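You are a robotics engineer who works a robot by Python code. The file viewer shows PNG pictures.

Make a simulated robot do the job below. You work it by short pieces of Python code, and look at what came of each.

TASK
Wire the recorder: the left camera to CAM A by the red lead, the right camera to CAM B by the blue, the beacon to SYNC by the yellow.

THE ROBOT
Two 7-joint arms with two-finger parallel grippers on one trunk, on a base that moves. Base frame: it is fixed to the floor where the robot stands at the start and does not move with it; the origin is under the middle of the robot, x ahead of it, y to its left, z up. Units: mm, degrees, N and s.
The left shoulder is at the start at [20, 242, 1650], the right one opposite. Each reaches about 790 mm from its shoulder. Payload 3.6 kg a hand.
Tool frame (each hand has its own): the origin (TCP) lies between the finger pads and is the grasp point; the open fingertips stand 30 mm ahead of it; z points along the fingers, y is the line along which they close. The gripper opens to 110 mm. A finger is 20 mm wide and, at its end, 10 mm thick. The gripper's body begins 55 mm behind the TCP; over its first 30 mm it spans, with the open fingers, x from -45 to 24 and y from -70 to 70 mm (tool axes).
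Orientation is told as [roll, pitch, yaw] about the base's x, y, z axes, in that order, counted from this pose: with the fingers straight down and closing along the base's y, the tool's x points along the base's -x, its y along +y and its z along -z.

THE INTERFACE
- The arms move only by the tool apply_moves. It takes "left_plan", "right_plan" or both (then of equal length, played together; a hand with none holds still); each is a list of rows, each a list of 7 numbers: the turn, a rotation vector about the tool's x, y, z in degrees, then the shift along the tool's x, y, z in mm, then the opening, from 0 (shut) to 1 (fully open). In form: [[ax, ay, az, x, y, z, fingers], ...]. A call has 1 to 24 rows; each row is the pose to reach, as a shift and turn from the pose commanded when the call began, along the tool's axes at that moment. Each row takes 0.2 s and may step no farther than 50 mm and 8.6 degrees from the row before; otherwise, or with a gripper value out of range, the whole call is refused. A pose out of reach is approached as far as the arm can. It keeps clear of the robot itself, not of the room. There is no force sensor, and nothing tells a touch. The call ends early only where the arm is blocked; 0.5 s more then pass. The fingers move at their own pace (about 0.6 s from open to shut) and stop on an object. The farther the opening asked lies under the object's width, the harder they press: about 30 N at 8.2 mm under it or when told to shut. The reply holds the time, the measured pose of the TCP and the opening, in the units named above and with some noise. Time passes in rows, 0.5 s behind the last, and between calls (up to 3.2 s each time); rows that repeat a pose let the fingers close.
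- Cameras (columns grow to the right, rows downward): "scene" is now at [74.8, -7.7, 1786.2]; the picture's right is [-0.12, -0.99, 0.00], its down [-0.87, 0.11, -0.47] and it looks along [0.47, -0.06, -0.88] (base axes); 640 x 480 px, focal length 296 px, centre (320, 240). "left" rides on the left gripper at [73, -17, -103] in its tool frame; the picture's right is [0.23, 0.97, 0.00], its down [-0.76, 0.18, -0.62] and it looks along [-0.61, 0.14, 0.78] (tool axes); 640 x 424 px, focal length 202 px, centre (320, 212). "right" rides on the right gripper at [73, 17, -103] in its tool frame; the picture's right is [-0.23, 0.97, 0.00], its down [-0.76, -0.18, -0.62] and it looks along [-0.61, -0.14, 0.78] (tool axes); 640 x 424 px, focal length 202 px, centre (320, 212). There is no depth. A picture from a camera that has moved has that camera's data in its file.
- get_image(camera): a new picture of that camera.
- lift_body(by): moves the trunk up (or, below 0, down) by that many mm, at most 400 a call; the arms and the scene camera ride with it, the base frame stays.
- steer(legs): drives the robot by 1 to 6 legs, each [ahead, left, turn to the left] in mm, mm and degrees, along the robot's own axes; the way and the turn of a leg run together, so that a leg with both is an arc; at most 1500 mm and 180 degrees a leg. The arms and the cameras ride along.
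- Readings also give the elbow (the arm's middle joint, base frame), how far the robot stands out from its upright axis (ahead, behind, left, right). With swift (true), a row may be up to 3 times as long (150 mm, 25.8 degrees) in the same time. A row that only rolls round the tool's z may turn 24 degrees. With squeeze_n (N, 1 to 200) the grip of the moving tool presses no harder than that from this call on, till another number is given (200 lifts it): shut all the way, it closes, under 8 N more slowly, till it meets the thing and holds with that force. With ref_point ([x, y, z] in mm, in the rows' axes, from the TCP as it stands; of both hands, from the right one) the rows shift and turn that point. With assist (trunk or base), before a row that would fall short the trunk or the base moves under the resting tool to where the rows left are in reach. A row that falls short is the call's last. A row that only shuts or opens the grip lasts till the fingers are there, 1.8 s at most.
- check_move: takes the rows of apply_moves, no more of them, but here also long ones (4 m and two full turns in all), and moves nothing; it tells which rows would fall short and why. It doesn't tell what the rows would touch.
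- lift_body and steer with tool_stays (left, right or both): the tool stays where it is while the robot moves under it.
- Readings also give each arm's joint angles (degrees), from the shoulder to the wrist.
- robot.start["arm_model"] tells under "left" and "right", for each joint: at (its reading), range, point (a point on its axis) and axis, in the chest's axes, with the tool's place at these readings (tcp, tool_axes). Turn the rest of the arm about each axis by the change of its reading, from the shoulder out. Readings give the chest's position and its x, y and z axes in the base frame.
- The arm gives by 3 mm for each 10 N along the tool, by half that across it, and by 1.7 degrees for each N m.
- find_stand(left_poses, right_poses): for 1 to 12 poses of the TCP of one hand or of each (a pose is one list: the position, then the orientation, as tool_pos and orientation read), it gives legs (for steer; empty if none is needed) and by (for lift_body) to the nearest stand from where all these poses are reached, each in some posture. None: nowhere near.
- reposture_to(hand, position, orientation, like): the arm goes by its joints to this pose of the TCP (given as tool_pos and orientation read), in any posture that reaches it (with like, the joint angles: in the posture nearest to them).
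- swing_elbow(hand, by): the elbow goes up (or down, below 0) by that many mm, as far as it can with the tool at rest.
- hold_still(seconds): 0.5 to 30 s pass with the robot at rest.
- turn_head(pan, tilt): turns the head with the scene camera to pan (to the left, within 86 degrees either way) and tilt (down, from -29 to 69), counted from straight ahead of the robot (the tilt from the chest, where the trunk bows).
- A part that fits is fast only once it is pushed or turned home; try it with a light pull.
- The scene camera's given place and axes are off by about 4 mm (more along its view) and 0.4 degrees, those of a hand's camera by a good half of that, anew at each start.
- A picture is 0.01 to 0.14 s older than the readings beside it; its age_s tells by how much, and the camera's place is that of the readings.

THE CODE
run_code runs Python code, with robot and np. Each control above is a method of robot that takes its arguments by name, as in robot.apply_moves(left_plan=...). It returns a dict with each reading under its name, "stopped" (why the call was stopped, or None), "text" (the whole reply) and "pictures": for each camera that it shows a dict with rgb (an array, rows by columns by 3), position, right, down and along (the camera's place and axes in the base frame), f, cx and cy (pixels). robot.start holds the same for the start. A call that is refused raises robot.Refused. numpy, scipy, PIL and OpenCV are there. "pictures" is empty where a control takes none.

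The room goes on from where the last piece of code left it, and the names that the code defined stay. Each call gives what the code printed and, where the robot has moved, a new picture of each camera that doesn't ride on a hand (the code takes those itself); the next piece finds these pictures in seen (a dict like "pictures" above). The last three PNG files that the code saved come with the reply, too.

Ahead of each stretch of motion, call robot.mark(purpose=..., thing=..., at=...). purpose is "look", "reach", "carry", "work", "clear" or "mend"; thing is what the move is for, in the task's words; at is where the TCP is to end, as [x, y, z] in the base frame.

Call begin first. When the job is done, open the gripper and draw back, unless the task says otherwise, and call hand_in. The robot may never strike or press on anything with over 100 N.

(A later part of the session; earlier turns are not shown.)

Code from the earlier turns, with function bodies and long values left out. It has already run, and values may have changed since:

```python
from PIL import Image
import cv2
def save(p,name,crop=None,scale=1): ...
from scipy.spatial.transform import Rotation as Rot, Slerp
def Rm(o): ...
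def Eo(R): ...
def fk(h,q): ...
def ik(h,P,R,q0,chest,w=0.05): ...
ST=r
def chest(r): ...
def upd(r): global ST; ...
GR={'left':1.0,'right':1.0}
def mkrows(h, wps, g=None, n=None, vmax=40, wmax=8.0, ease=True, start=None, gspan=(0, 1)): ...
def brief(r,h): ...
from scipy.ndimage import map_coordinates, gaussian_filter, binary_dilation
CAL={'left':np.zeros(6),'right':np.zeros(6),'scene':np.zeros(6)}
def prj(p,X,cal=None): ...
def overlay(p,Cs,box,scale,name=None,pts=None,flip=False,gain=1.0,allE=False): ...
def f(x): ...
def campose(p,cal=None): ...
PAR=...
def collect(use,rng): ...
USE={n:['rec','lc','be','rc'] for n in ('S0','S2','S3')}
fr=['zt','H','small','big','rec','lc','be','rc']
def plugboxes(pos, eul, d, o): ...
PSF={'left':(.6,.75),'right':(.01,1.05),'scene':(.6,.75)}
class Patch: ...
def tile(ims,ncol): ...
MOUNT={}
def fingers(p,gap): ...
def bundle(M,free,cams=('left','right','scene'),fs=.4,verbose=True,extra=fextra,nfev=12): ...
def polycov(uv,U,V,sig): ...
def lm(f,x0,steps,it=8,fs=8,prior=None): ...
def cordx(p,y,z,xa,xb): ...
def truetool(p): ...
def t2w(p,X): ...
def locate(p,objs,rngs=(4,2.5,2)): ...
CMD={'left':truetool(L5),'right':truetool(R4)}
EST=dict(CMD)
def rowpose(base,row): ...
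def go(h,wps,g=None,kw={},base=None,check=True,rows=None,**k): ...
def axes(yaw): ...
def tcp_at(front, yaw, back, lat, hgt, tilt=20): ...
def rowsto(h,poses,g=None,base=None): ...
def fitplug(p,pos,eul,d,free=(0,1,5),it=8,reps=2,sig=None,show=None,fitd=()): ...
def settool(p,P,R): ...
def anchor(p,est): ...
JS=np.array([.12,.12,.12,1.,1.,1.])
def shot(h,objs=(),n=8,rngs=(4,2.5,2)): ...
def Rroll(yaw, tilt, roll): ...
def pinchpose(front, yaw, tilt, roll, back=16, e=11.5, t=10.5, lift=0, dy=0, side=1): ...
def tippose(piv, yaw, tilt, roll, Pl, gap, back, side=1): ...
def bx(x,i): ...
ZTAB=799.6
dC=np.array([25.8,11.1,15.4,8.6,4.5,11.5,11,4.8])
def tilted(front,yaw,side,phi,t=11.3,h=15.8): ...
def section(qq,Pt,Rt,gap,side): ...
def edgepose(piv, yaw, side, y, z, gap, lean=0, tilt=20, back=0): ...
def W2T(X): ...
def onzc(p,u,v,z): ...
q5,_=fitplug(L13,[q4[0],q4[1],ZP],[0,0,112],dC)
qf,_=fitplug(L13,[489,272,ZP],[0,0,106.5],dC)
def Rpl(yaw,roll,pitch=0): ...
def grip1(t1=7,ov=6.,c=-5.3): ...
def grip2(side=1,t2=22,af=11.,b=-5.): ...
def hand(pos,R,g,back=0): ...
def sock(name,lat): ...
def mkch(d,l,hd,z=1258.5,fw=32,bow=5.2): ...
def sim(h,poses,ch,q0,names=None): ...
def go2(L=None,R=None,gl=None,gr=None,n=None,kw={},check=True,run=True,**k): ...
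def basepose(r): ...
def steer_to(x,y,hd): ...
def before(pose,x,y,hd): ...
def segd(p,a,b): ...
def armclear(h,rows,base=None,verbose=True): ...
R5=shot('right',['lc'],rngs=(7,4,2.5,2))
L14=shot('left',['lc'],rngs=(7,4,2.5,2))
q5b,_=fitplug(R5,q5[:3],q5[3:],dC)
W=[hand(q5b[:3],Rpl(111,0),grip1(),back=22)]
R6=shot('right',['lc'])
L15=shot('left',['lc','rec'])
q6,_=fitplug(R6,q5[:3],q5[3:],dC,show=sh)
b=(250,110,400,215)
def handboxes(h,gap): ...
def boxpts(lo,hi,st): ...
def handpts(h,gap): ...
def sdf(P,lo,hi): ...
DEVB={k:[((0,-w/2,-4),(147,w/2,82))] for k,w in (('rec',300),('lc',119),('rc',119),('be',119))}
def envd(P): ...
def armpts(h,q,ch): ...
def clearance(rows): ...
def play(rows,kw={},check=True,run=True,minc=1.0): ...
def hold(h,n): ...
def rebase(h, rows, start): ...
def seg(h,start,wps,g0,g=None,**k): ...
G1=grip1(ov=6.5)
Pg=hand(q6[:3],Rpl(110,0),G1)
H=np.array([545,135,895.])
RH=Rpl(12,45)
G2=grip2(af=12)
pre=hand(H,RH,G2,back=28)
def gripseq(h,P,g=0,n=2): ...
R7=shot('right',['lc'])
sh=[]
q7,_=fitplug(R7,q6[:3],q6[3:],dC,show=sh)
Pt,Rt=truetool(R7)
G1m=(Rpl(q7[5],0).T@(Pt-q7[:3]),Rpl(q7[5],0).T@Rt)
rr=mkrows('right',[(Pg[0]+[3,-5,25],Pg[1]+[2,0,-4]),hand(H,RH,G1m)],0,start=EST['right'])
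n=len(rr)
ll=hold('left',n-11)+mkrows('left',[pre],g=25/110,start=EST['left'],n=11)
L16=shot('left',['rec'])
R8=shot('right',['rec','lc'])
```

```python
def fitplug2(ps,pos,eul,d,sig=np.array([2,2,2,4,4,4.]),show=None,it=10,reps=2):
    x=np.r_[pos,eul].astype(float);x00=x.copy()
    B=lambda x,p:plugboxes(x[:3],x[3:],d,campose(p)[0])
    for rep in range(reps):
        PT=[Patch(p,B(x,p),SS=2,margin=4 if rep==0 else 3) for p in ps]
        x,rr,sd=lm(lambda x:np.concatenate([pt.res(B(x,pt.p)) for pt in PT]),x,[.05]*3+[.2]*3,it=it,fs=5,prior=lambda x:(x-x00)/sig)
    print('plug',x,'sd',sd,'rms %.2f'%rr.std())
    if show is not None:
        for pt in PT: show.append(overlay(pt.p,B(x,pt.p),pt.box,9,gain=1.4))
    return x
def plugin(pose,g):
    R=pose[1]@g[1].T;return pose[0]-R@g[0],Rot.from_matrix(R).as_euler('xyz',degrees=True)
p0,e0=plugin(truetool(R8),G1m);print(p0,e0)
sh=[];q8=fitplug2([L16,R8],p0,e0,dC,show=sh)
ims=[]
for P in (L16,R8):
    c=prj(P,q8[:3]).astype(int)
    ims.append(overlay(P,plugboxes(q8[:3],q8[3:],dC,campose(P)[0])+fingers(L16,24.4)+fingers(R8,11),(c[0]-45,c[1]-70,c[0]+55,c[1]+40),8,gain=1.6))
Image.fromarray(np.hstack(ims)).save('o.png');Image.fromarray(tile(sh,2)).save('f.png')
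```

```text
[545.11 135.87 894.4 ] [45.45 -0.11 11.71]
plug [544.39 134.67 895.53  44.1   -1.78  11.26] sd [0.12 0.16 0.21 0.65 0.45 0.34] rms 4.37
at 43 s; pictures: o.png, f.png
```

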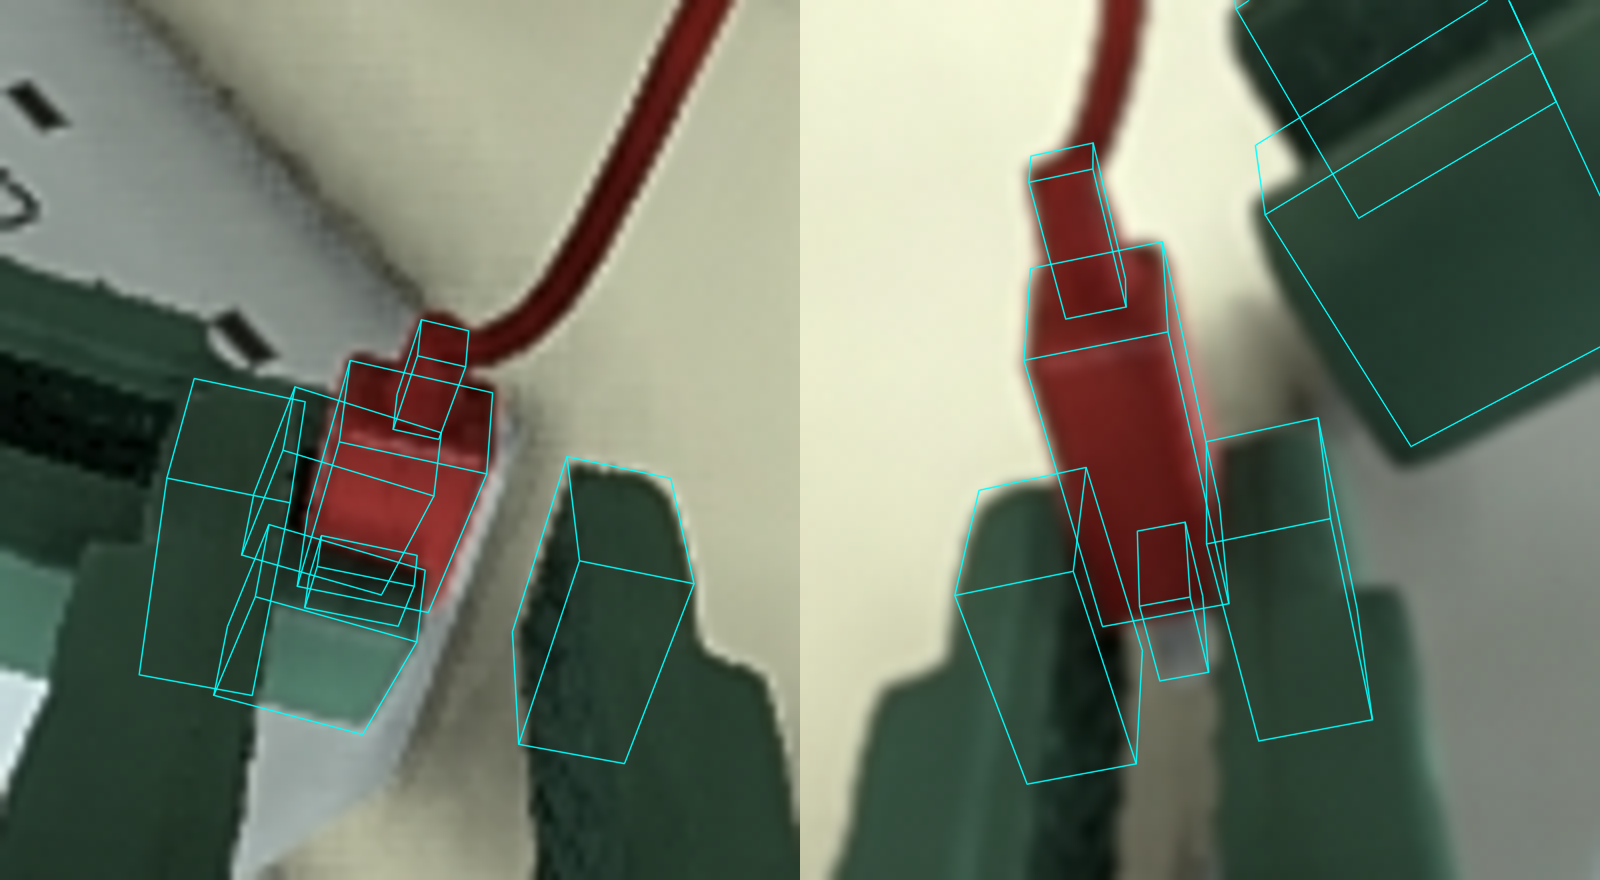

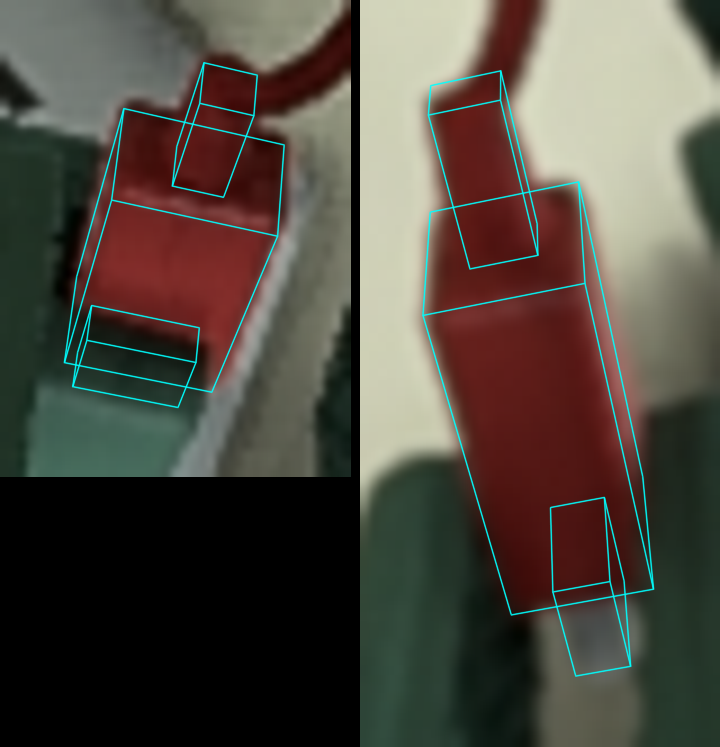

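```python
EST['left']=truetool(L16);EST['right']=truetool(R8)
qH=np.r_[544.6,135.0,895.2,45,-.5,11.6];RHm=Rpl(qH[5],qH[3],qH[4])
G2=grip2(af=13,b=-4.5);PG2=hand(qH[:3],RHm,G2)
ll=gripseq('left',PG2,n=3)
robot.mark(purpose='reach',thing='red lead: take the plug by its narrow sides',at=[float(v) for v in PG2[0]])
r=play({'left':ll})
assert 13<ST['left_finger_gap']<19
Pr=(EST['right'][0],Eo(EST['right'][1]));ar=RHm[:,0]
rr=rowsto('right',[Pr],g=24/110)+seg('right',Pr,[(Pr[0]-EST['right'][1][:,2]*40+ar*6,Pr[1])],24/110,n=3,ease=False)
robot.mark(purpose='clear',thing='red lead',at=[float(v) for v in Pr[0]-EST['right'][1][:,2]*40+ar*6])
r=play({'right':rr})
L17=shot('left',['rec']);R9=shot('right',['rec','lc'])
sh=[];q9=fitplug2([L17,R9],qH[:3],qH[3:],dC,show=sh)
ims=[]
for P in (L17,R9):
    c=prj(P,q9[:3]).astype(int)
    ims.append(overlay(P,plugboxes(q9[:3],q9[3:],dC,campose(P)[0])+fingers(L17,ST['left_finger_gap']),(c[0]-45,c[1]-70,c[0]+55,c[1]+40),8,gain=1.6))
Image.fromarray(np.hstack(ims)).save('o.png');save(R9,'r.png',None,2);save(L17,'l.png',None,2)
```

```text
clear {'hands': 1.7} {'left': array([  6.,   4., -22., 115.,  59., -88.,  58.])}
t 44.7 left [509.9, 140.1, 910.3] [-47.3, -15.7, 27.7] gap 15.8 q [5.9, 3.5, -22.5, 114.5, 59.2, -87.8, 58.1] elb [146.1, 290.5, 946.4] chest [156.5, 39.2, 1257.7] stopped None
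clear {'r:rec': 50.3, 'hands': 4.6} {'right': array([ 23.,  19., -28., 109.,  85., -94.,  69.])}
t 46.4 right [551.4, 90.7, 943.5] [45.7, -7.2, 9.0] gap 23.7 q [23.1, 19.1, -28.3, 109.3, 84.9, -93.7, 69.6] elb [369.1, -247.8, 978.4] chest [156.6, 39.2, 1257.7] stopped None
Lp18 tool [510.11 140.66 909.81] [-47.45 -15.75  27.53] | est [509.3  142.02 908.88] [-47.31 -15.84  27.58] | given [510.86 141.4  910.02] [-47.49 -15.72  27.62] | pts 176
Rp19 tool [553.99  90.23 942.01] [45.74 -7.27  9.09] | est [553.62  89.35 941.12] [45.86 -7.16  9.07] | given [552.24  90.16 941.48] [45.68 -7.19  9.02] | pts 166
plug [543.87 133.   895.8   43.25   1.83  11.06] sd [0.17 0.14 0.18 0.67 0.43 0.38] rms 4.48
at 46 s; pictures: scene, o.png, r.png, l.png
```

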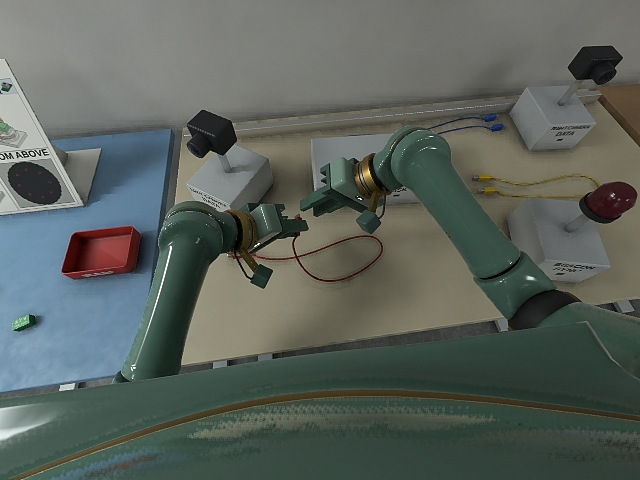

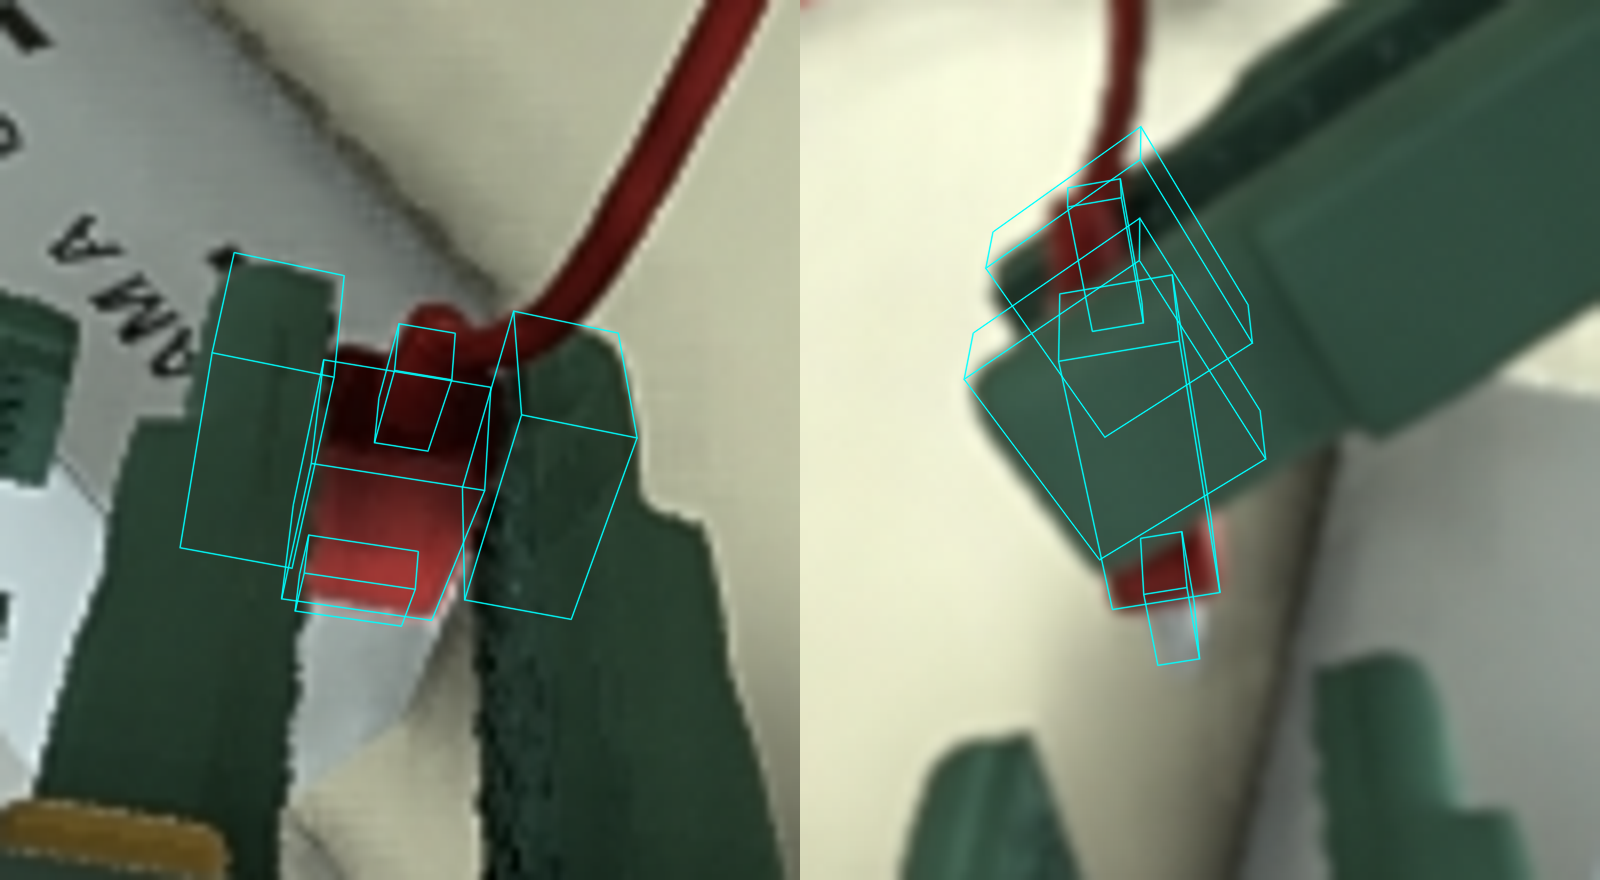

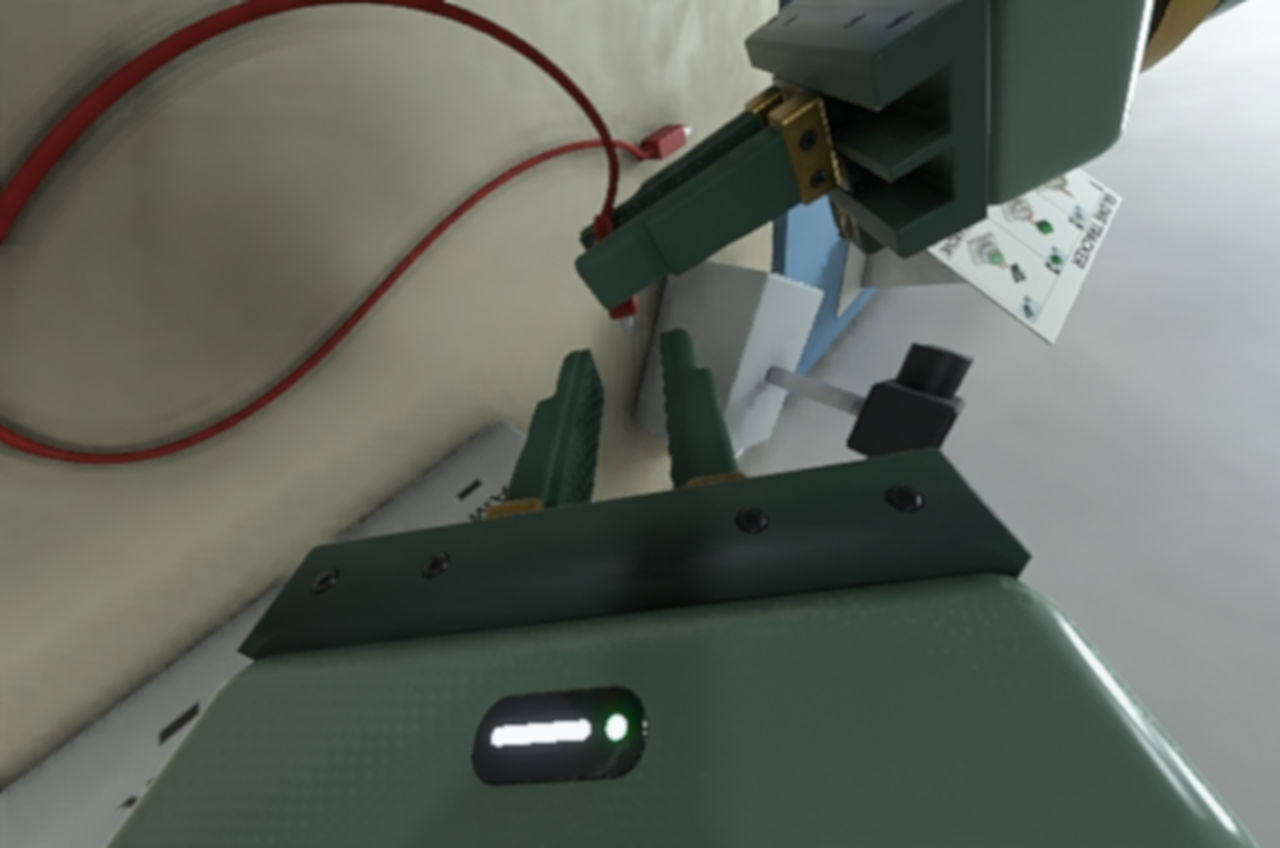

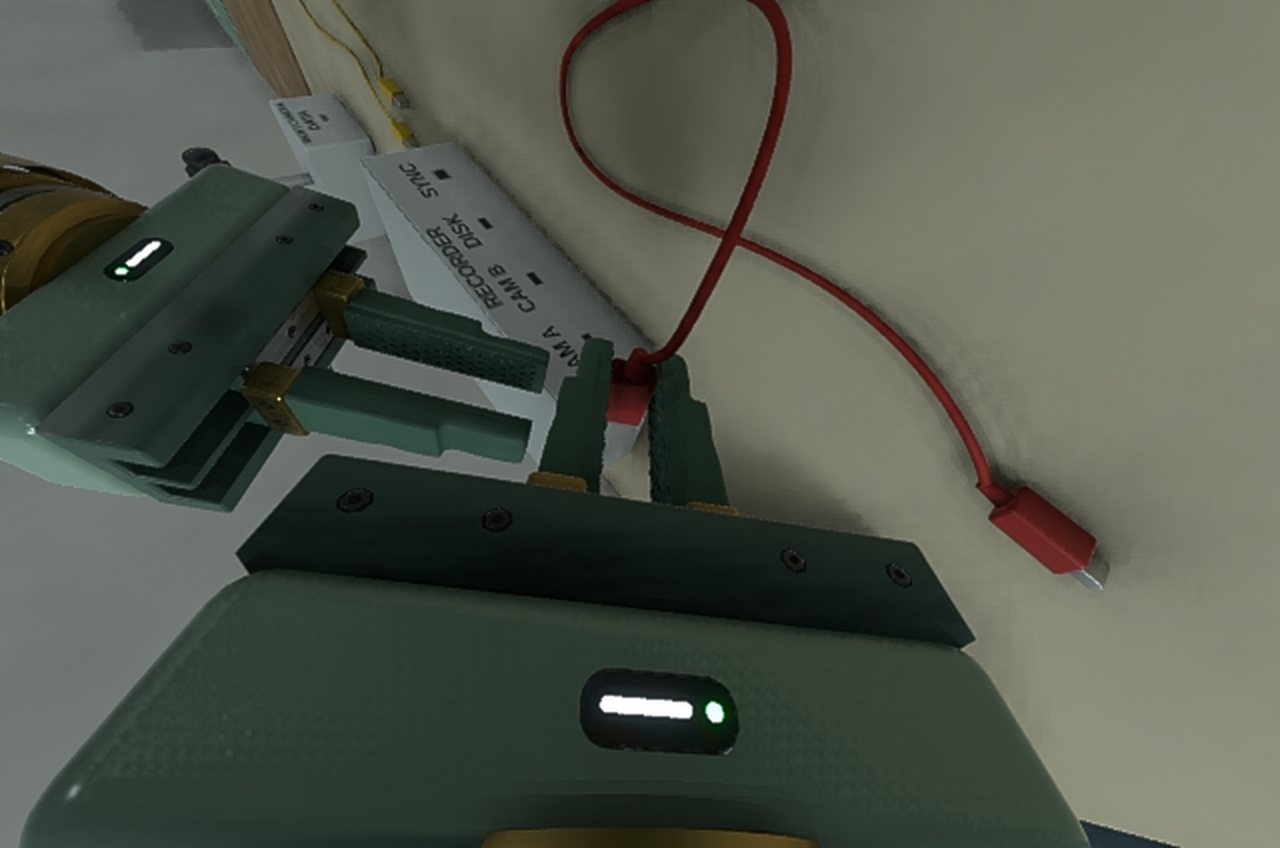

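```python
for n in ('L6','L7'): pass
USE2={k:v for k,v in USE.items()}
JSall=JS.copy()
M=collect(USE2,2);print(len(M))
bundle(M,fr)
def inhand(p,q):
    Pt,Rt=truetool(p);R=Rpl(q[5],q[3],q[4]);return R.T@(Pt-q[:3]),R.T@Rt
def fitheld(pl,others,g0,d,sig=np.array([1.5,.3,1.5,.7,2.5,.7]),osig=.7,show=None,gap=None,reps=2):
    # plug pose in the holder's tool frame; params: shift along plug axis, across the pads, up; roll, pitch, yaw (flat frame)
    Pt,Rt=truetool(pl);Rp0=Rt@g0[1].T;Pp0=Pt-Rp0@g0[0];yv=Rt[:,1];F=np.stack([Rp0[:,0],yv,np.cross(Rp0[:,0],yv)],1)
    ps=[pl]+list(others)
    def pose(x): return Pp0+F@x[:3],Rot.from_rotvec(F@x[3:6],degrees=True).as_matrix()@Rp0
    def B(x,i):
        P,R=pose(x);o,Rc=campose(ps[i])
        if i: P=P+Rc[:,:2]@x[4+2*i:6+2*i]
        return plugboxes(P,Rot.from_matrix(R).as_euler('xyz',degrees=True),d,o)
    x=np.zeros(6+2*len(others));sg=np.r_[sig,np.full(2*len(others),osig)]
    for rep in range(reps):
        PT=[Patch(p,B(x,i),SS=2,margin=3,extra=fingermask(p,pl,gap)) for i,p in enumerate(ps)]
        x,rr,sd=lm(lambda x:np.concatenate([pt.res(B(x,i)) for i,pt in enumerate(PT)]),x,[.05]*3+[.2]*3+[.05]*2*len(others),it=10,fs=5,prior=lambda x:x/sg)
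    print('held',x,'sd',sd,'rms %.2f'%rr.std())
    if show is not None:
        for i,pt in enumerate(PT): show.append(overlay(pt.p,B(x,i),pt.box,12,gain=1.6))
    P,R=pose(x);return R.T@(Pt-P),R.T@Rt
def fingermask(p,pl,gap):
    a=gaussian_filter(p['rgbf'],(.5,.5,0));g=(a[...,1]-a[...,0])>.10*a[...,1]+.5
    g=cv2.morphologyEx(g.astype(np.uint8),cv2.MORPH_OPEN,np.ones((2,2)))>0
    return ~binary_dilation(g,iterations=1)
dC=np.array([25.8,11.1,15.6,8.6,4.5,11.5,11,5.2])
sh=[];g_1=fitheld(L17,[],G2,dC,show=sh);g_2=fitheld(L17,[R9],G2,dC,show=sh)
for g in (G2,g_1,g_2): print(g[0],Eo(Rpl(0,90)@g[1]))
Image.fromarray(tile(sh,3)).save('o.png')
```

```text
363
zt [803.89] +- [0.36]
H [81.97] +- [0.13]
small [146.91 118.42] +- [0.17 0.15]
big [146.38 299.59] +- [0.24 0.35]
rec [665.49 -37.97  12.7 ] +- [0.45 0.38 0.07]
lc [585.54 333.32 -20.97] +- [0.32 0.32 0.06]
be [ 519.4  -397.96    0.36] +- [0.67 0.64 0.11]
rc [ 907.7  -493.15   10.98] +- [1.1  0.99 0.27]
left [ 0.09 -0.02  0.09  3.17 -2.84 -2.64] +- [0.05 0.05 0.05 0.16 0.16 0.24]
right [ 0.16  0.2   0.01  2.69 -1.83  1.35] +- [0.06 0.06 0.06 0.23 0.25 0.35]
scene [-0.02  0.2  -0.03 -0.31  2.2   2.04] +- [0.1  0.08 0.08 1.19 1.39 0.93]
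cost 1746.489414636136 {'L0': 0.32, 'L2': 0.23, 'L3': 0.18, 'L4': 0.18, 'L5': 0.09, 'Lp1': 0.18, 'Lp12': 0.19, 'Lp14': 0.15, 'Lp16': 0.17, 'Lp18': 0.25, 'Lp2': 0.38, 'Lp3': 0.21, 'Lp4': 0.47, 'Lp5': 0.14, 'Lp6': 0.11, 'Lp7': 0.15, 'Lp8': 0.15, 'R0': 0.25, 'R2': 0.14, 'R3': 0.2, 'R4': 0.22, 'Rp11': 0.3, 'Rp13': 0.22, 'Rp15': 0.37, 'Rp17': 0.19, 'Rp19': 0.17, 'S0': 0.2, 'S2': 0.21, 'S3': 0.22, 'S4': 0.24}
held [-1.66  0.05 -0.81  0.28  0.26 -0.25] sd [0.92 0.19 0.53 0.64 0.56 0.4 ] rms 4.45
held [-2.08 -0.   -0.64  0.39  1.   -0.18  0.9   0.24] sd [0.48 0.17 0.33 0.59 0.3  0.4  0.27 0.45] rms 4.43
[-33.05  19.76   0.  ] [  0. -22.   0.]
[-31.48  20.42   0.09] [ -0.31 -22.26   0.36]
[-31.32  19.86  -0.04] [ -0.43 -23.     0.34]
at 46 s; pictures: o.png
```

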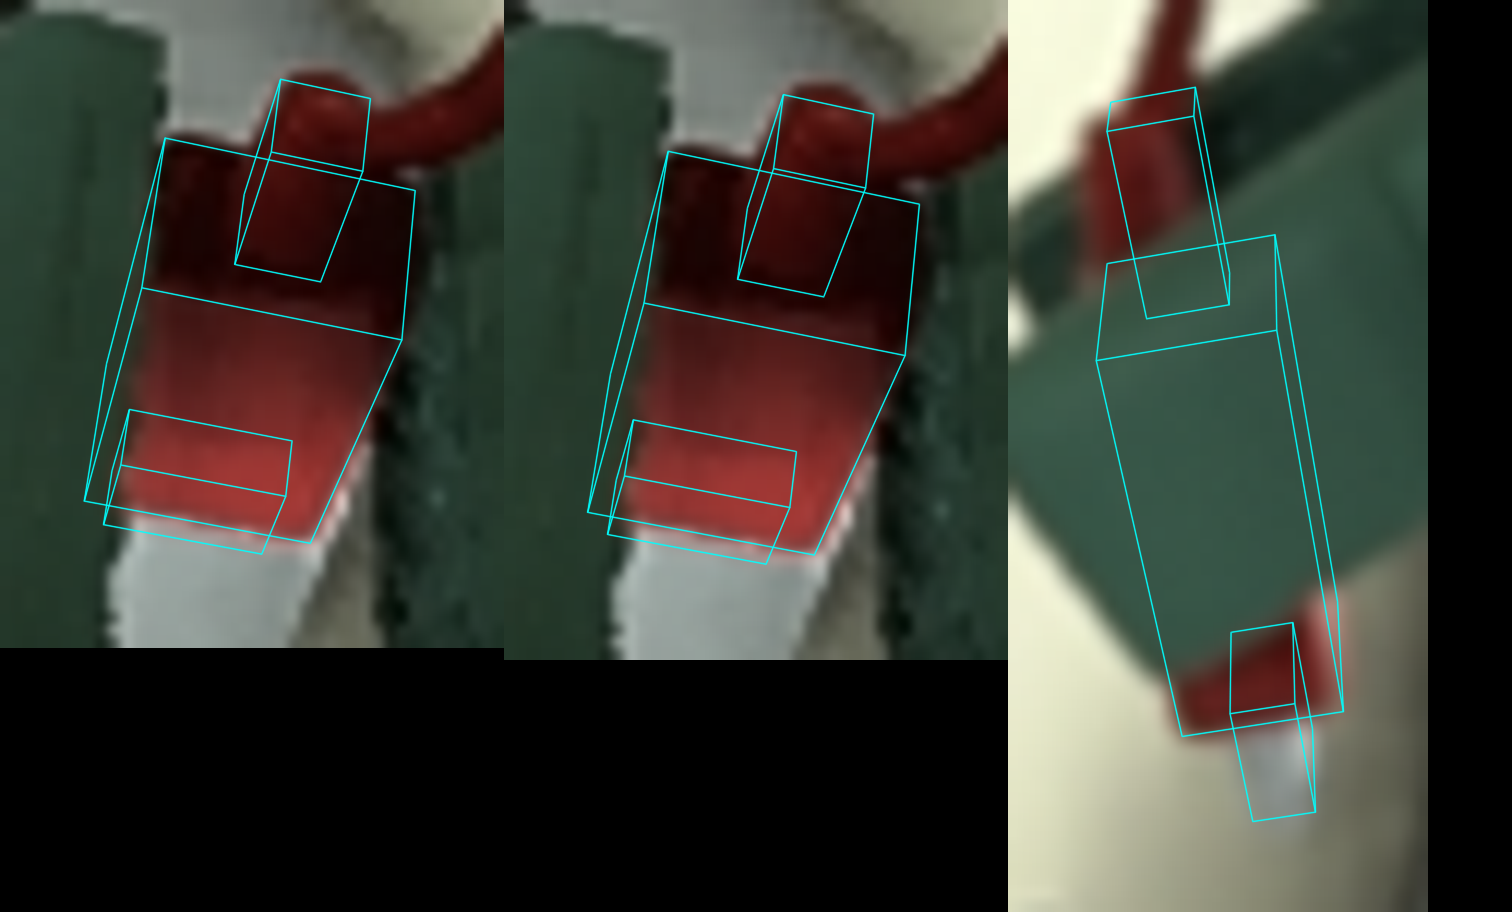

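```python
GH=(np.array([-31.5,19.9,0]),grip2(t2=21.5)[1])
def atsock(name,lat,stand,g,dz=0,dl=0,side=1):
    s,y=sock(name,lat);a,l=axes(y);return hand(s-a*stand+l*dl+[0,0,dz],Rpl(y,90*side),g)
def camof(h,pose):
    m,Rm_=MOUNT[h];c=CAL[h];return pose[0]+pose[1]@(m+Rm_@c[3:]),pose[1]@Rm_
def blocked(o,X,poses,gaps,margin=2):
    P=np.linspace(o,X,60)[6:];d=99
    for h in poses:
        Q=(P-poses[h][0])@poses[h][1];d=min(d,min(sdf(Q,lo,hi).min() for lo,hi in handboxes(h,gaps[h])[:7]))
    return d
def viewsearch(hv,hi,insposes,S,ya,lo,hi_,N=4000,seed=0,ref=None):
    rng=np.random.default_rng(seed);out=[];a,l=axes(ya);hp=handpts(hv,24)[::3];ch=chest(ST)
    IP=[(np.array(p[0]),Rm(p[1])) for p in insposes]
    for k in range(N):
        x=rng.uniform(lo,hi_);pose=(S+a*x[0]+l*x[1]+[0,0,x[2]],Rroll(ya+x[3],x[4],x[5]));o,Rc=camof(hv,pose)
        d=(S-o)@Rc;uv=202.4*d[:2]/d[2]
        if d[2]<30 or abs(uv[0])>285 or abs(uv[1])>185: continue
        v=(S-o)/np.linalg.norm(S-o)
        if v@a<.35: continue
        d2=(S+[0,0,1]-o)@Rc;res=np.linalg.norm(202.4*d2[:2]/d2[2]-uv)
        if res<.6: continue
        if min(blocked(o,X,{hv:pose,hi:IP[0]},{hv:24,hi:16}) for X in (S-a*1,S-a*12,S-a*20))<2: continue
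        P=hp@pose[1].T+pose[0];c=min(envd(P).values())
        for ip in IP: Q=(P-ip[0])@ip[1];c=min(c,min(sdf(Q,lo_,h_).min() for lo_,h_ in handboxes(hi,24)))
        if c<22: continue
        out.append((res-(.0 if ref is None else .001*np.linalg.norm(pose[0]-ref[0])+.003*np.degrees(Rot.from_matrix(ref[1].T@pose[1]).magnitude())),res,c,x,uv,pose))
    out.sort(key=lambda t:-t[0]);good=[]
    for t in out[:14]:
        q,e,el=ik(hv,t[5][0],t[5][1],np.array(ST[hv+'_joint angles']),ch)
        print('px/mm %.2f clear %.0f'%t[1:3],np.round(t[3]),np.round(t[4]),'q',np.round(q),'e %.0f'%e,np.round(el))
    return out
EST['left']=truetool(L17);EST['right']=truetool(R9)
sA,yA=sock('rec',105)
VS=viewsearch('right','left',[atsock('rec',105,20,GH),atsock('rec',105,0,GH)],sA,yA,[-130,-200,10,-10,5,-55],[-20,-90,90,60,50,0],ref=EST['right'])
```

```text
px/mm 1.02 clear 24 [ -41. -187.   36.   -5.    8.  -25.] [ 156. -100.] q [ 20.  38. -17.  96.  88. -97.  56.] e 0 [ 371. -345. 1020.]
px/mm 1.03 clear 23 [ -43. -180.   56.   -8.   14.  -17.] [ 169. -118.] q [  20.   38.  -20.  106.   78. -100.   69.] e 0 [ 370. -348. 1021.]
px/mm 0.94 clear 34 [ -49. -186.   80.   -6.    7.   -5.] [193. -90.] q [  32.   41.  -31.  105.   89. -119.   82.] e 0 [ 412. -346. 1050.]
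px/mm 0.90 clear 26 [ -48. -190.   44.   18.   14.   -3.] [165. -14.] q [  24.   41.  -27.  104.   77. -104.   47.] e 0 [ 385. -352. 1032.]
px/mm 0.74 clear 26 [ -42. -134.   63.   -7.    5.  -34.] [ 69. -80.] q [ 22.  34. -18.  98.  95. -98.  61.] e 0 [ 377. -328. 1013.]
px/mm 0.84 clear 41 [ -69. -181.   40.   13.    8.  -13.] [141. -11.] q [  23.   41.  -25.  102.   89. -107.   52.] e 0 [ 382. -353. 1032.]
px/mm 0.78 clear 29 [ -44. -168.   53.    5.    8.  -28.] [105. -66.] q [  24.   37.  -18.   95.   97. -102.   50.] e 0 [ 385. -338. 1024.]
px/mm 0.83 clear 24 [ -55. -155.   28.   27.   43.  -20.] [ 87. -59.] q [  2.  32.  -7. 105.  76. -66.   8.] e 0 [ 291. -343.  988.]
px/mm 0.86 clear 24 [ -55. -197.   22.   20.   41.  -18.] [135. -70.] q [ -0.  35.  -5. 105.  73. -64.  12.] e 0 [ 284. -359.  997.]
px/mm 0.80 clear 31 [ -49. -181.   50.   13.   13.  -19.] [127. -46.] q [  23.   39.  -20.   99.   91. -102.   45.] e 0 [ 380. -349. 1028.]
px/mm 0.72 clear 28 [ -48. -173.   62.    4.   17.  -46.] [ 56. -94.] q [ 13.  32.  -2.  94. 104. -94.  38.] e 0 [ 339. -333.  997.]
px/mm 0.72 clear 24 [ -48. -165.   62.   13.   27.  -46.] [ 44. -92.] q [ 11.  29.   1.  95. 104. -93.  29.] e 0 [ 329. -322.  988.]
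px/mm 0.75 clear 25 [ -44. -175.   89.   -6.   23.  -48.] [  34. -147.] q [  6.  29.   4. 106.  93. -84.  46.] e 0 [ 306. -330.  985.]
px/mm 0.78 clear 39 [ -54. -194.   75.   -5.    6.  -23.] [130. -93.] q [  23.   43.  -18.  102.   96. -104.   64.] e 0 [ 381. -366. 1041.]
at 46 s; pictures: none, as the robot has not moved
```

```python
def viewpose(S,ya,x): a,l=axes(ya);return S+a*x[0]+l*x[1]+[0,0,x[2]],Eo(Rroll(ya+x[3],x[4],x[5]))
VPo=viewpose(sA,yA,[-46,-185,45,-4,10,-24])
Pin=atsock('rec',105,21,GH);Pmid=atsock('rec',105,50,GH,dz=14,dl=12);Pmid=(Pmid[0],Pmid[1]+[-10,0,3])
n=9
ll=mkrows('left',[Pmid,Pin],start=EST['left'],n=n);rr=mkrows('right',[VPo],start=EST['right'],n=6);rr+=[rr[-1]]*(n-6)
robot.mark(purpose='carry',thing='red lead to CAM A',at=[float(v) for v in Pin[0]])
r=play({'left':ll,'right':rr})
L18=shot('left',['rec','lc']);R10=shot('right',['rec','lc'])
save(L18,'l.png',None,2);save(R10,'r.png',None,2)
def sockC(name,lat,w=13.5,h=6,z=32.5):
    q=PAR[name];a,l=axes(q[2]);c=np.r_[q[:2],PAR['zt'][0]+z]+l*lat
    return np.array([c+l*s*w/2+[0,0,t*h/2] for s,t in((-1,-1),(1,-1),(1,1),(-1,1))])
def heldboxes(pl,g,d,p=None):
    P,e=plugin(truetool(pl),g);return plugboxes(P,e,d,campose(p or pl)[0])
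ims=[]
for P in (L18,R10):
    c=prj(P,sA).astype(int)
    ims.append(overlay(P,heldboxes(L18,GH,dC,P)+[sockC('rec',105),sockC('rec',35)],(c[0]-30,c[1]-50,c[0]+50,c[1]+25),10,gain=1.6))
Image.fromarray(np.hstack(ims)).save('o.png')
```

```text
clear {'l:table': 25.1, 'l:rec': 32.2, 'r:table': 44.3, 'r:rec': 28.8, 'r:arm': 51.8, 'hands': 20.4} {'left': array([  29.,  -20.,  -43.,   71.,   20., -104.,   77.]), 'right': array([ 19.,  39., -17.,  99.,  88., -97.,  57.])}
Traceback (most recent call last):
  File "code51", line 8, in <module>
    r=play({'left':ll,'right':rr})
  File "code45", line 48, in play
    r=robot.apply_moves(**args,**kw);upd(r)
Refused: row 3 steps farther than a row can; nothing moved
at 46 s; pictures: scene
```

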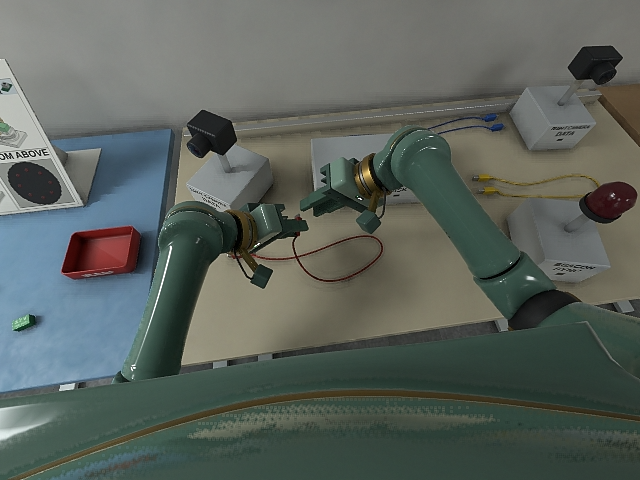

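```python
ll=mkrows('left',[Pmid,Pin],start=EST['left'],n=10);rr=mkrows('right',[VPo],start=EST['right'],n=8);rr+=[rr[-1]]*2
r=play({'left':ll,'right':rr})
L18=shot('left',['rec','lc']);R10=shot('right',['rec','lc'])
save(L18,'l.png',None,2);save(R10,'r.png',None,2)
def sockC(name,lat,w=13.5,h=6,z=32.5):
    q=PAR[name];a,l=axes(q[2]);c=np.r_[q[:2],PAR['zt'][0]+z]+l*lat
    return np.array([c+l*s*w/2+[0,0,t*h/2] for s,t in((-1,-1),(1,-1),(1,1),(-1,1))])
def heldboxes(pl,g,d,p=None):
    P,e=plugin(truetool(pl),g);return plugboxes(P,e,d,campose(p or pl)[0])
ims=[]
for P in (L18,R10):
    c=prj(P,sA).astype(int)
    ims.append(overlay(P,heldboxes(L18,GH,dC,P)+[sockC('rec',105),sockC('rec',35)],(c[0]-30,c[1]-50,c[0]+50,c[1]+25),10,gain=1.6))
Image.fromarray(np.hstack(ims)).save('o.png')
```

```text
clear {'l:table': 25.1, 'l:rec': 32.2, 'r:table': 44.3, 'r:rec': 28.8, 'r:arm': 51.8, 'hands': 18.0} {'left': array([  29.,  -20.,  -43.,   71.,   20., -104.,   77.]), 'right': array([ 19.,  39., -17.,  99.,  88., -97.,  57.])}
t 48.9 left [592.1, 53.0, 857.9] [0.1, -21.4, 12.5] gap 15.8 q [36.9, -13.8, -54.3, 70.9, 34.3, -106.1, 87.3] elb [303.1, 221.8, 1012.9] chest [156.6, 39.0, 1257.8] stopped None
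t 48.9 right [635.8, -126.2, 881.7] [24.5, -9.0, 4.5] gap 23.7 q [19.1, 38.3, -16.8, 99.9, 87.7, -97.4, 57.5] elb [364.2, -348.4, 1021.1] chest [156.6, 39.0, 1257.8] stopped None
Lp20 tool [592.65  52.7  858.22] [  0.2  -21.25  12.76] | est [591.18  52.92 856.29] [ -0.  -21.5  12.7] | given [592.61  53.69 858.19] [  0.22 -21.51  12.46] | pts 281
Rp21 tool [ 636.56 -124.9   881.57] [24.19 -8.83  4.27] | est [ 638.21 -126.12  881.39] [24.33 -9.13  4.6 ] | given [ 637.21 -126.47  880.95] [24.38 -8.95  4.5 ] | pts 195
at 49 s; pictures: scene, l.png, r.png, o.png
```

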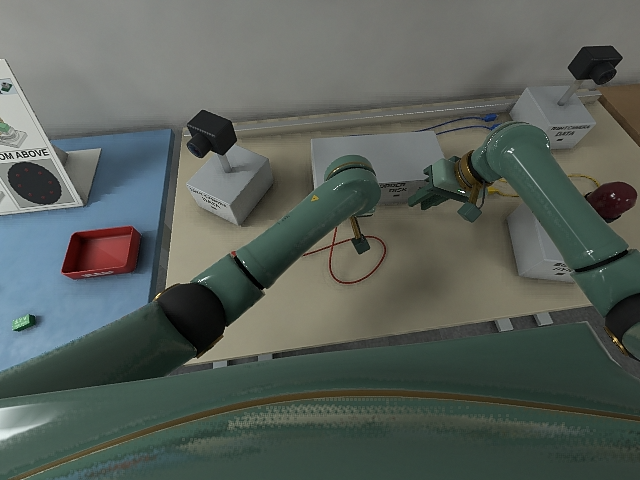

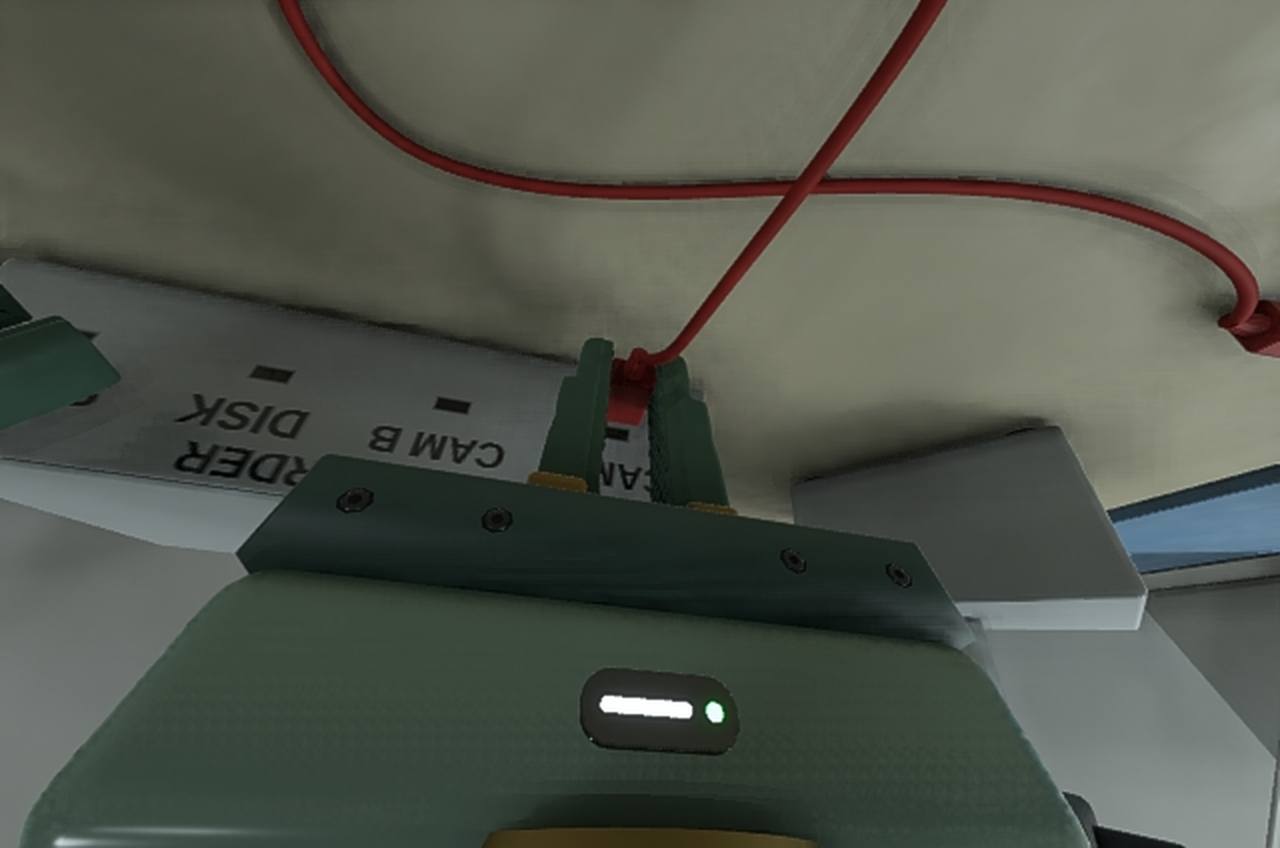

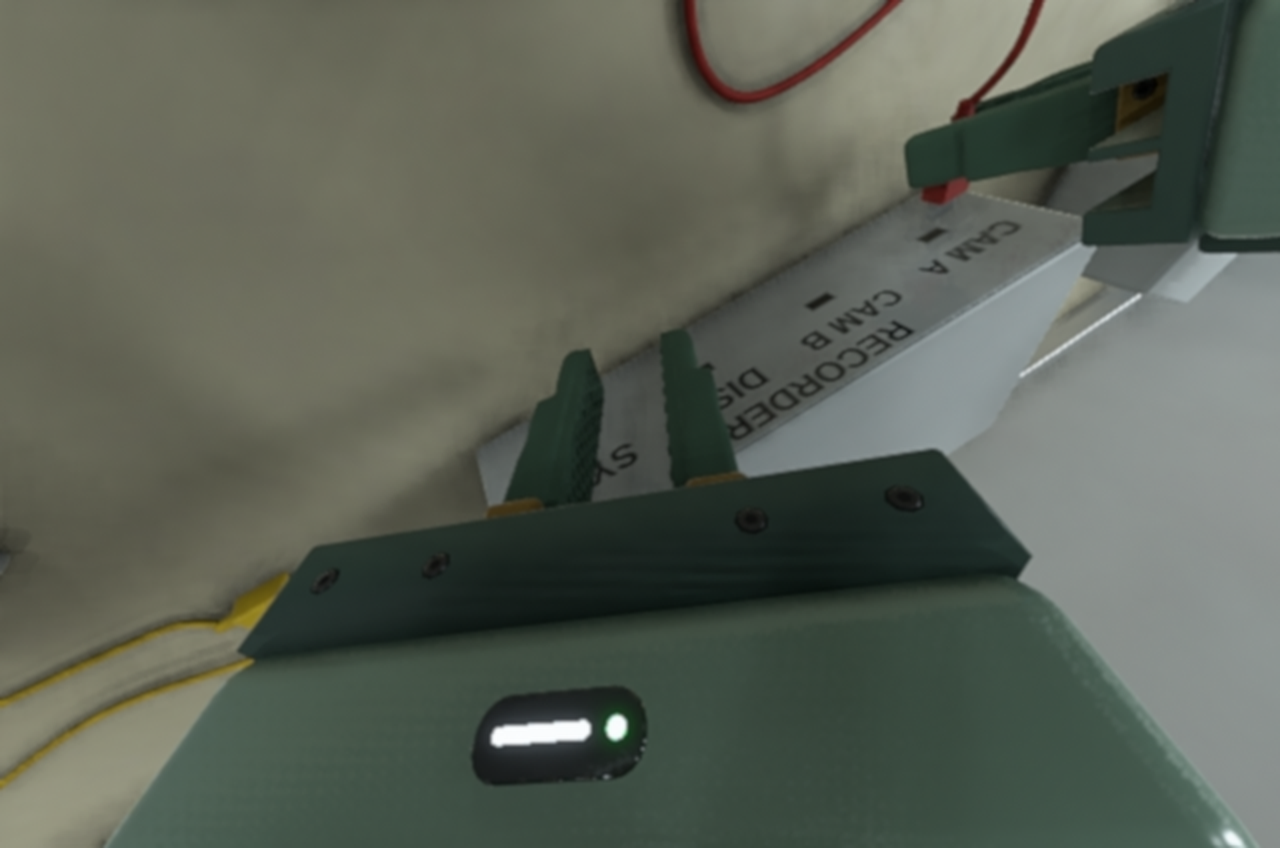

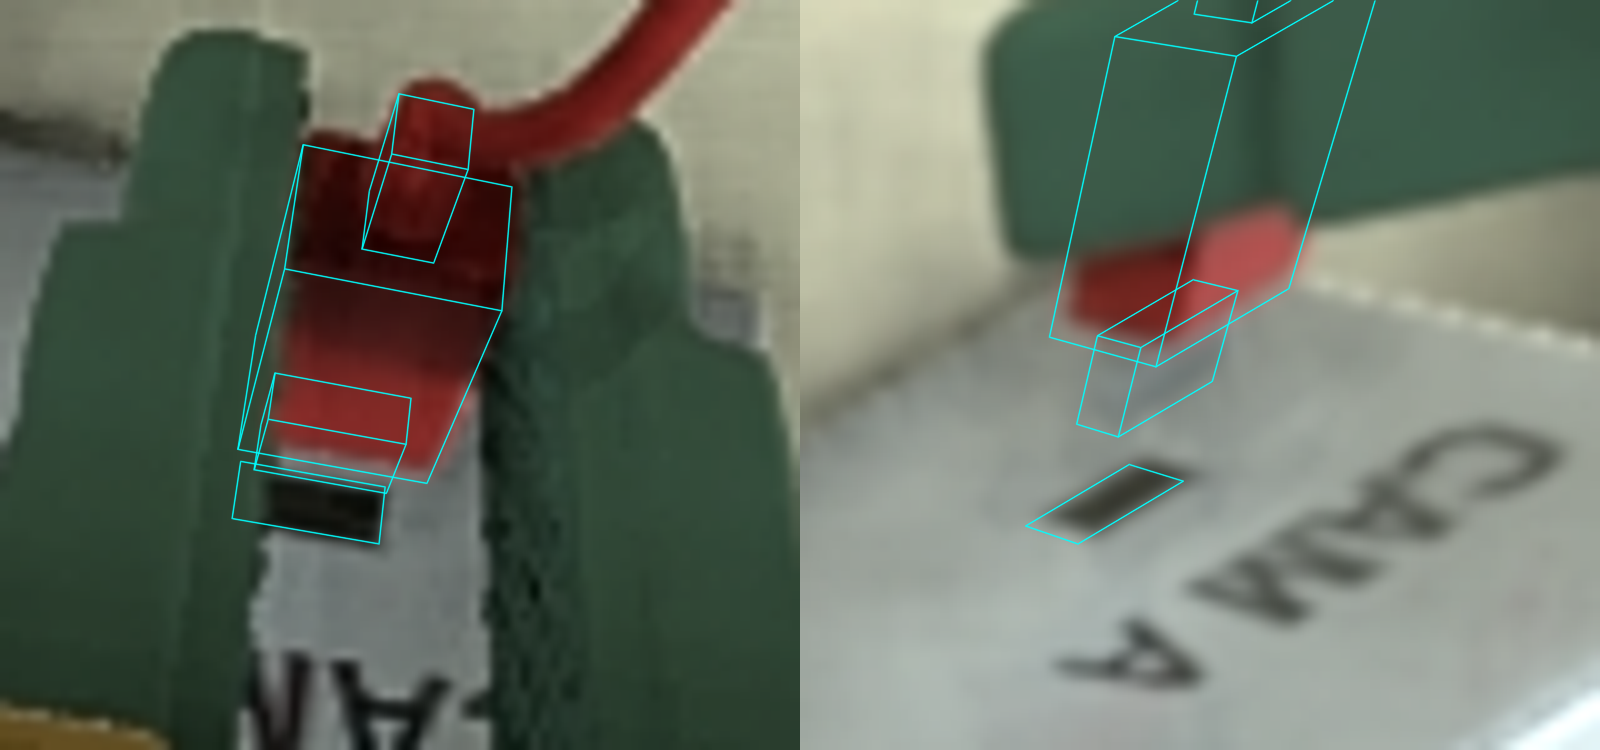

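```python
def fitsock(p,name,lat,wh=(13.5,6.),fitwh=False,z=32.5,show=None):
    C=sockC(name,lat,*wh,z=z);uv=prj(p,C);x0,y0=np.floor(uv.min(0)-7).astype(int);x1,y1=np.ceil(uv.max(0)+7).astype(int)
    pre,sg=PSF[p['cam']];I=gaussian_filter(p['rgbf'],(pre,pre,0))[y0:y1,x0:x1];a=p['rgbf'][y0:y1,x0:x1];a=gaussian_filter(a,(.6,.6,0))
    SS=4;U,V=np.meshgrid(x0+(np.arange((x1-x0)*SS)+.5)/SS,y0+(np.arange((y1-y0)*SS)+.5)/SS)
    def cov(x): 
        c=polycov(prj(p,sockC(name,lat+x[0],x[2],x[3],z+x[1])),U,V,.1);c=cv2.resize(c,(x1-x0,y1-y0),interpolation=cv2.INTER_AREA);return cv2.GaussianBlur(c,(7,7),np.sqrt(sg**2-.1))
    x=np.r_[0,0,wh];chroma=a.max(-1)-a.min(-1);bad=(chroma>.16*a.mean(-1)+5)
    bad=cv2.morphologyEx(bad.astype(np.uint8),cv2.MORPH_OPEN,np.ones((2,2)))>0;bad=binary_dilation(bad,iterations=2)
    g=I.mean(-1);yy,xx=np.mgrid[0:y1-y0,0:x1-x0]
    for rep in range(3):
        m=binary_dilation(cov(x)>.5,iterations=4 if rep==0 else 3)&~bad
        def f(v):
            xx_=np.r_[v,x[len(v):]];A=np.stack([cov(xx_),np.ones_like(g),xx,yy],-1)[m];return A@np.linalg.lstsq(A,g[m],rcond=None)[0]-g[m]
        k=4 if fitwh else 2
        v,rr,sd=lm(f,x[:k],[.03]*k,it=10,fs=6);x=np.r_[v,x[k:]]
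    print(p['name'],name,lat,'socket d(lat,z),w,h',x,'sd',sd,'rms %.1f'%rr.std())
    if show is not None: show.append(overlay(p,[sockC(name,lat+x[0],x[2],x[3],z+x[1])],(x0,y0,x1,y1),14,gain=1.5))
    return x
sh=[]
for P in (L18,R10):
    for lat in (105,35,-35):
        if P is R10 and lat==-35: continue
        fitsock(P,'rec',lat,fitwh=(lat!=105 or P is R10),show=sh)
for P in (L16,L17):
    for lat in (35,-35,-105): fitsock(P,'rec',lat,fitwh=True,wh=(13.5,6 if lat>-100 else 9),show=sh)
Image.fromarray(tile(sh,4)).save('o.png')
```

```text
Lp20 rec 105 socket d(lat,z),w,h [ 0.07  0.5  13.5   6.  ] sd [0.23 0.17] rms 1.8
Lp20 rec 35 socket d(lat,z),w,h [-0.38  0.67 13.74  5.95] sd [0.13 0.09 0.24 0.18] rms 1.4
Lp20 rec -35 socket d(lat,z),w,h [-0.55  0.75 13.83  6.04] sd [0.15 0.1  0.26 0.2 ] rms 1.8
Rp21 rec 105 socket d(lat,z),w,h [ 1.79  0.37 13.09  5.9 ] sd [0.4  0.21 0.69 0.58] rms 3.5
Rp21 rec 35 socket d(lat,z),w,h [ 1.64 -0.01 13.79  5.44] sd [0.32 0.16 0.55 0.5 ] rms 2.2
Lp16 rec 35 socket d(lat,z),w,h [-1.57  0.17 13.52  5.62] sd [0.39 0.2  0.74 0.59] rms 1.9
Lp16 rec -35 socket d(lat,z),w,h [-2.17  0.16 13.59  5.52] sd [0.48 0.23 1.01 0.73] rms 2.2
Lp16 rec -105 socket d(lat,z),w,h [-2.72  0.26 12.9   9.53] sd [0.37 0.27 0.82 0.61] rms 2.3
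Lp18 rec 35 socket d(lat,z),w,h [-1.23  0.03 13.54  5.63] sd [0.35 0.19 0.71 0.54] rms 1.9
Lp18 rec -35 socket d(lat,z),w,h [-1.87  0.08 13.49  5.66] sd [0.38 0.2  0.81 0.58] rms 2.0
Lp18 rec -105 socket d(lat,z),w,h [-2.37  0.16 13.01  9.54] sd [0.35 0.28 0.75 0.57] rms 2.6
at 49 s; pictures: none, as the robot has not moved
```

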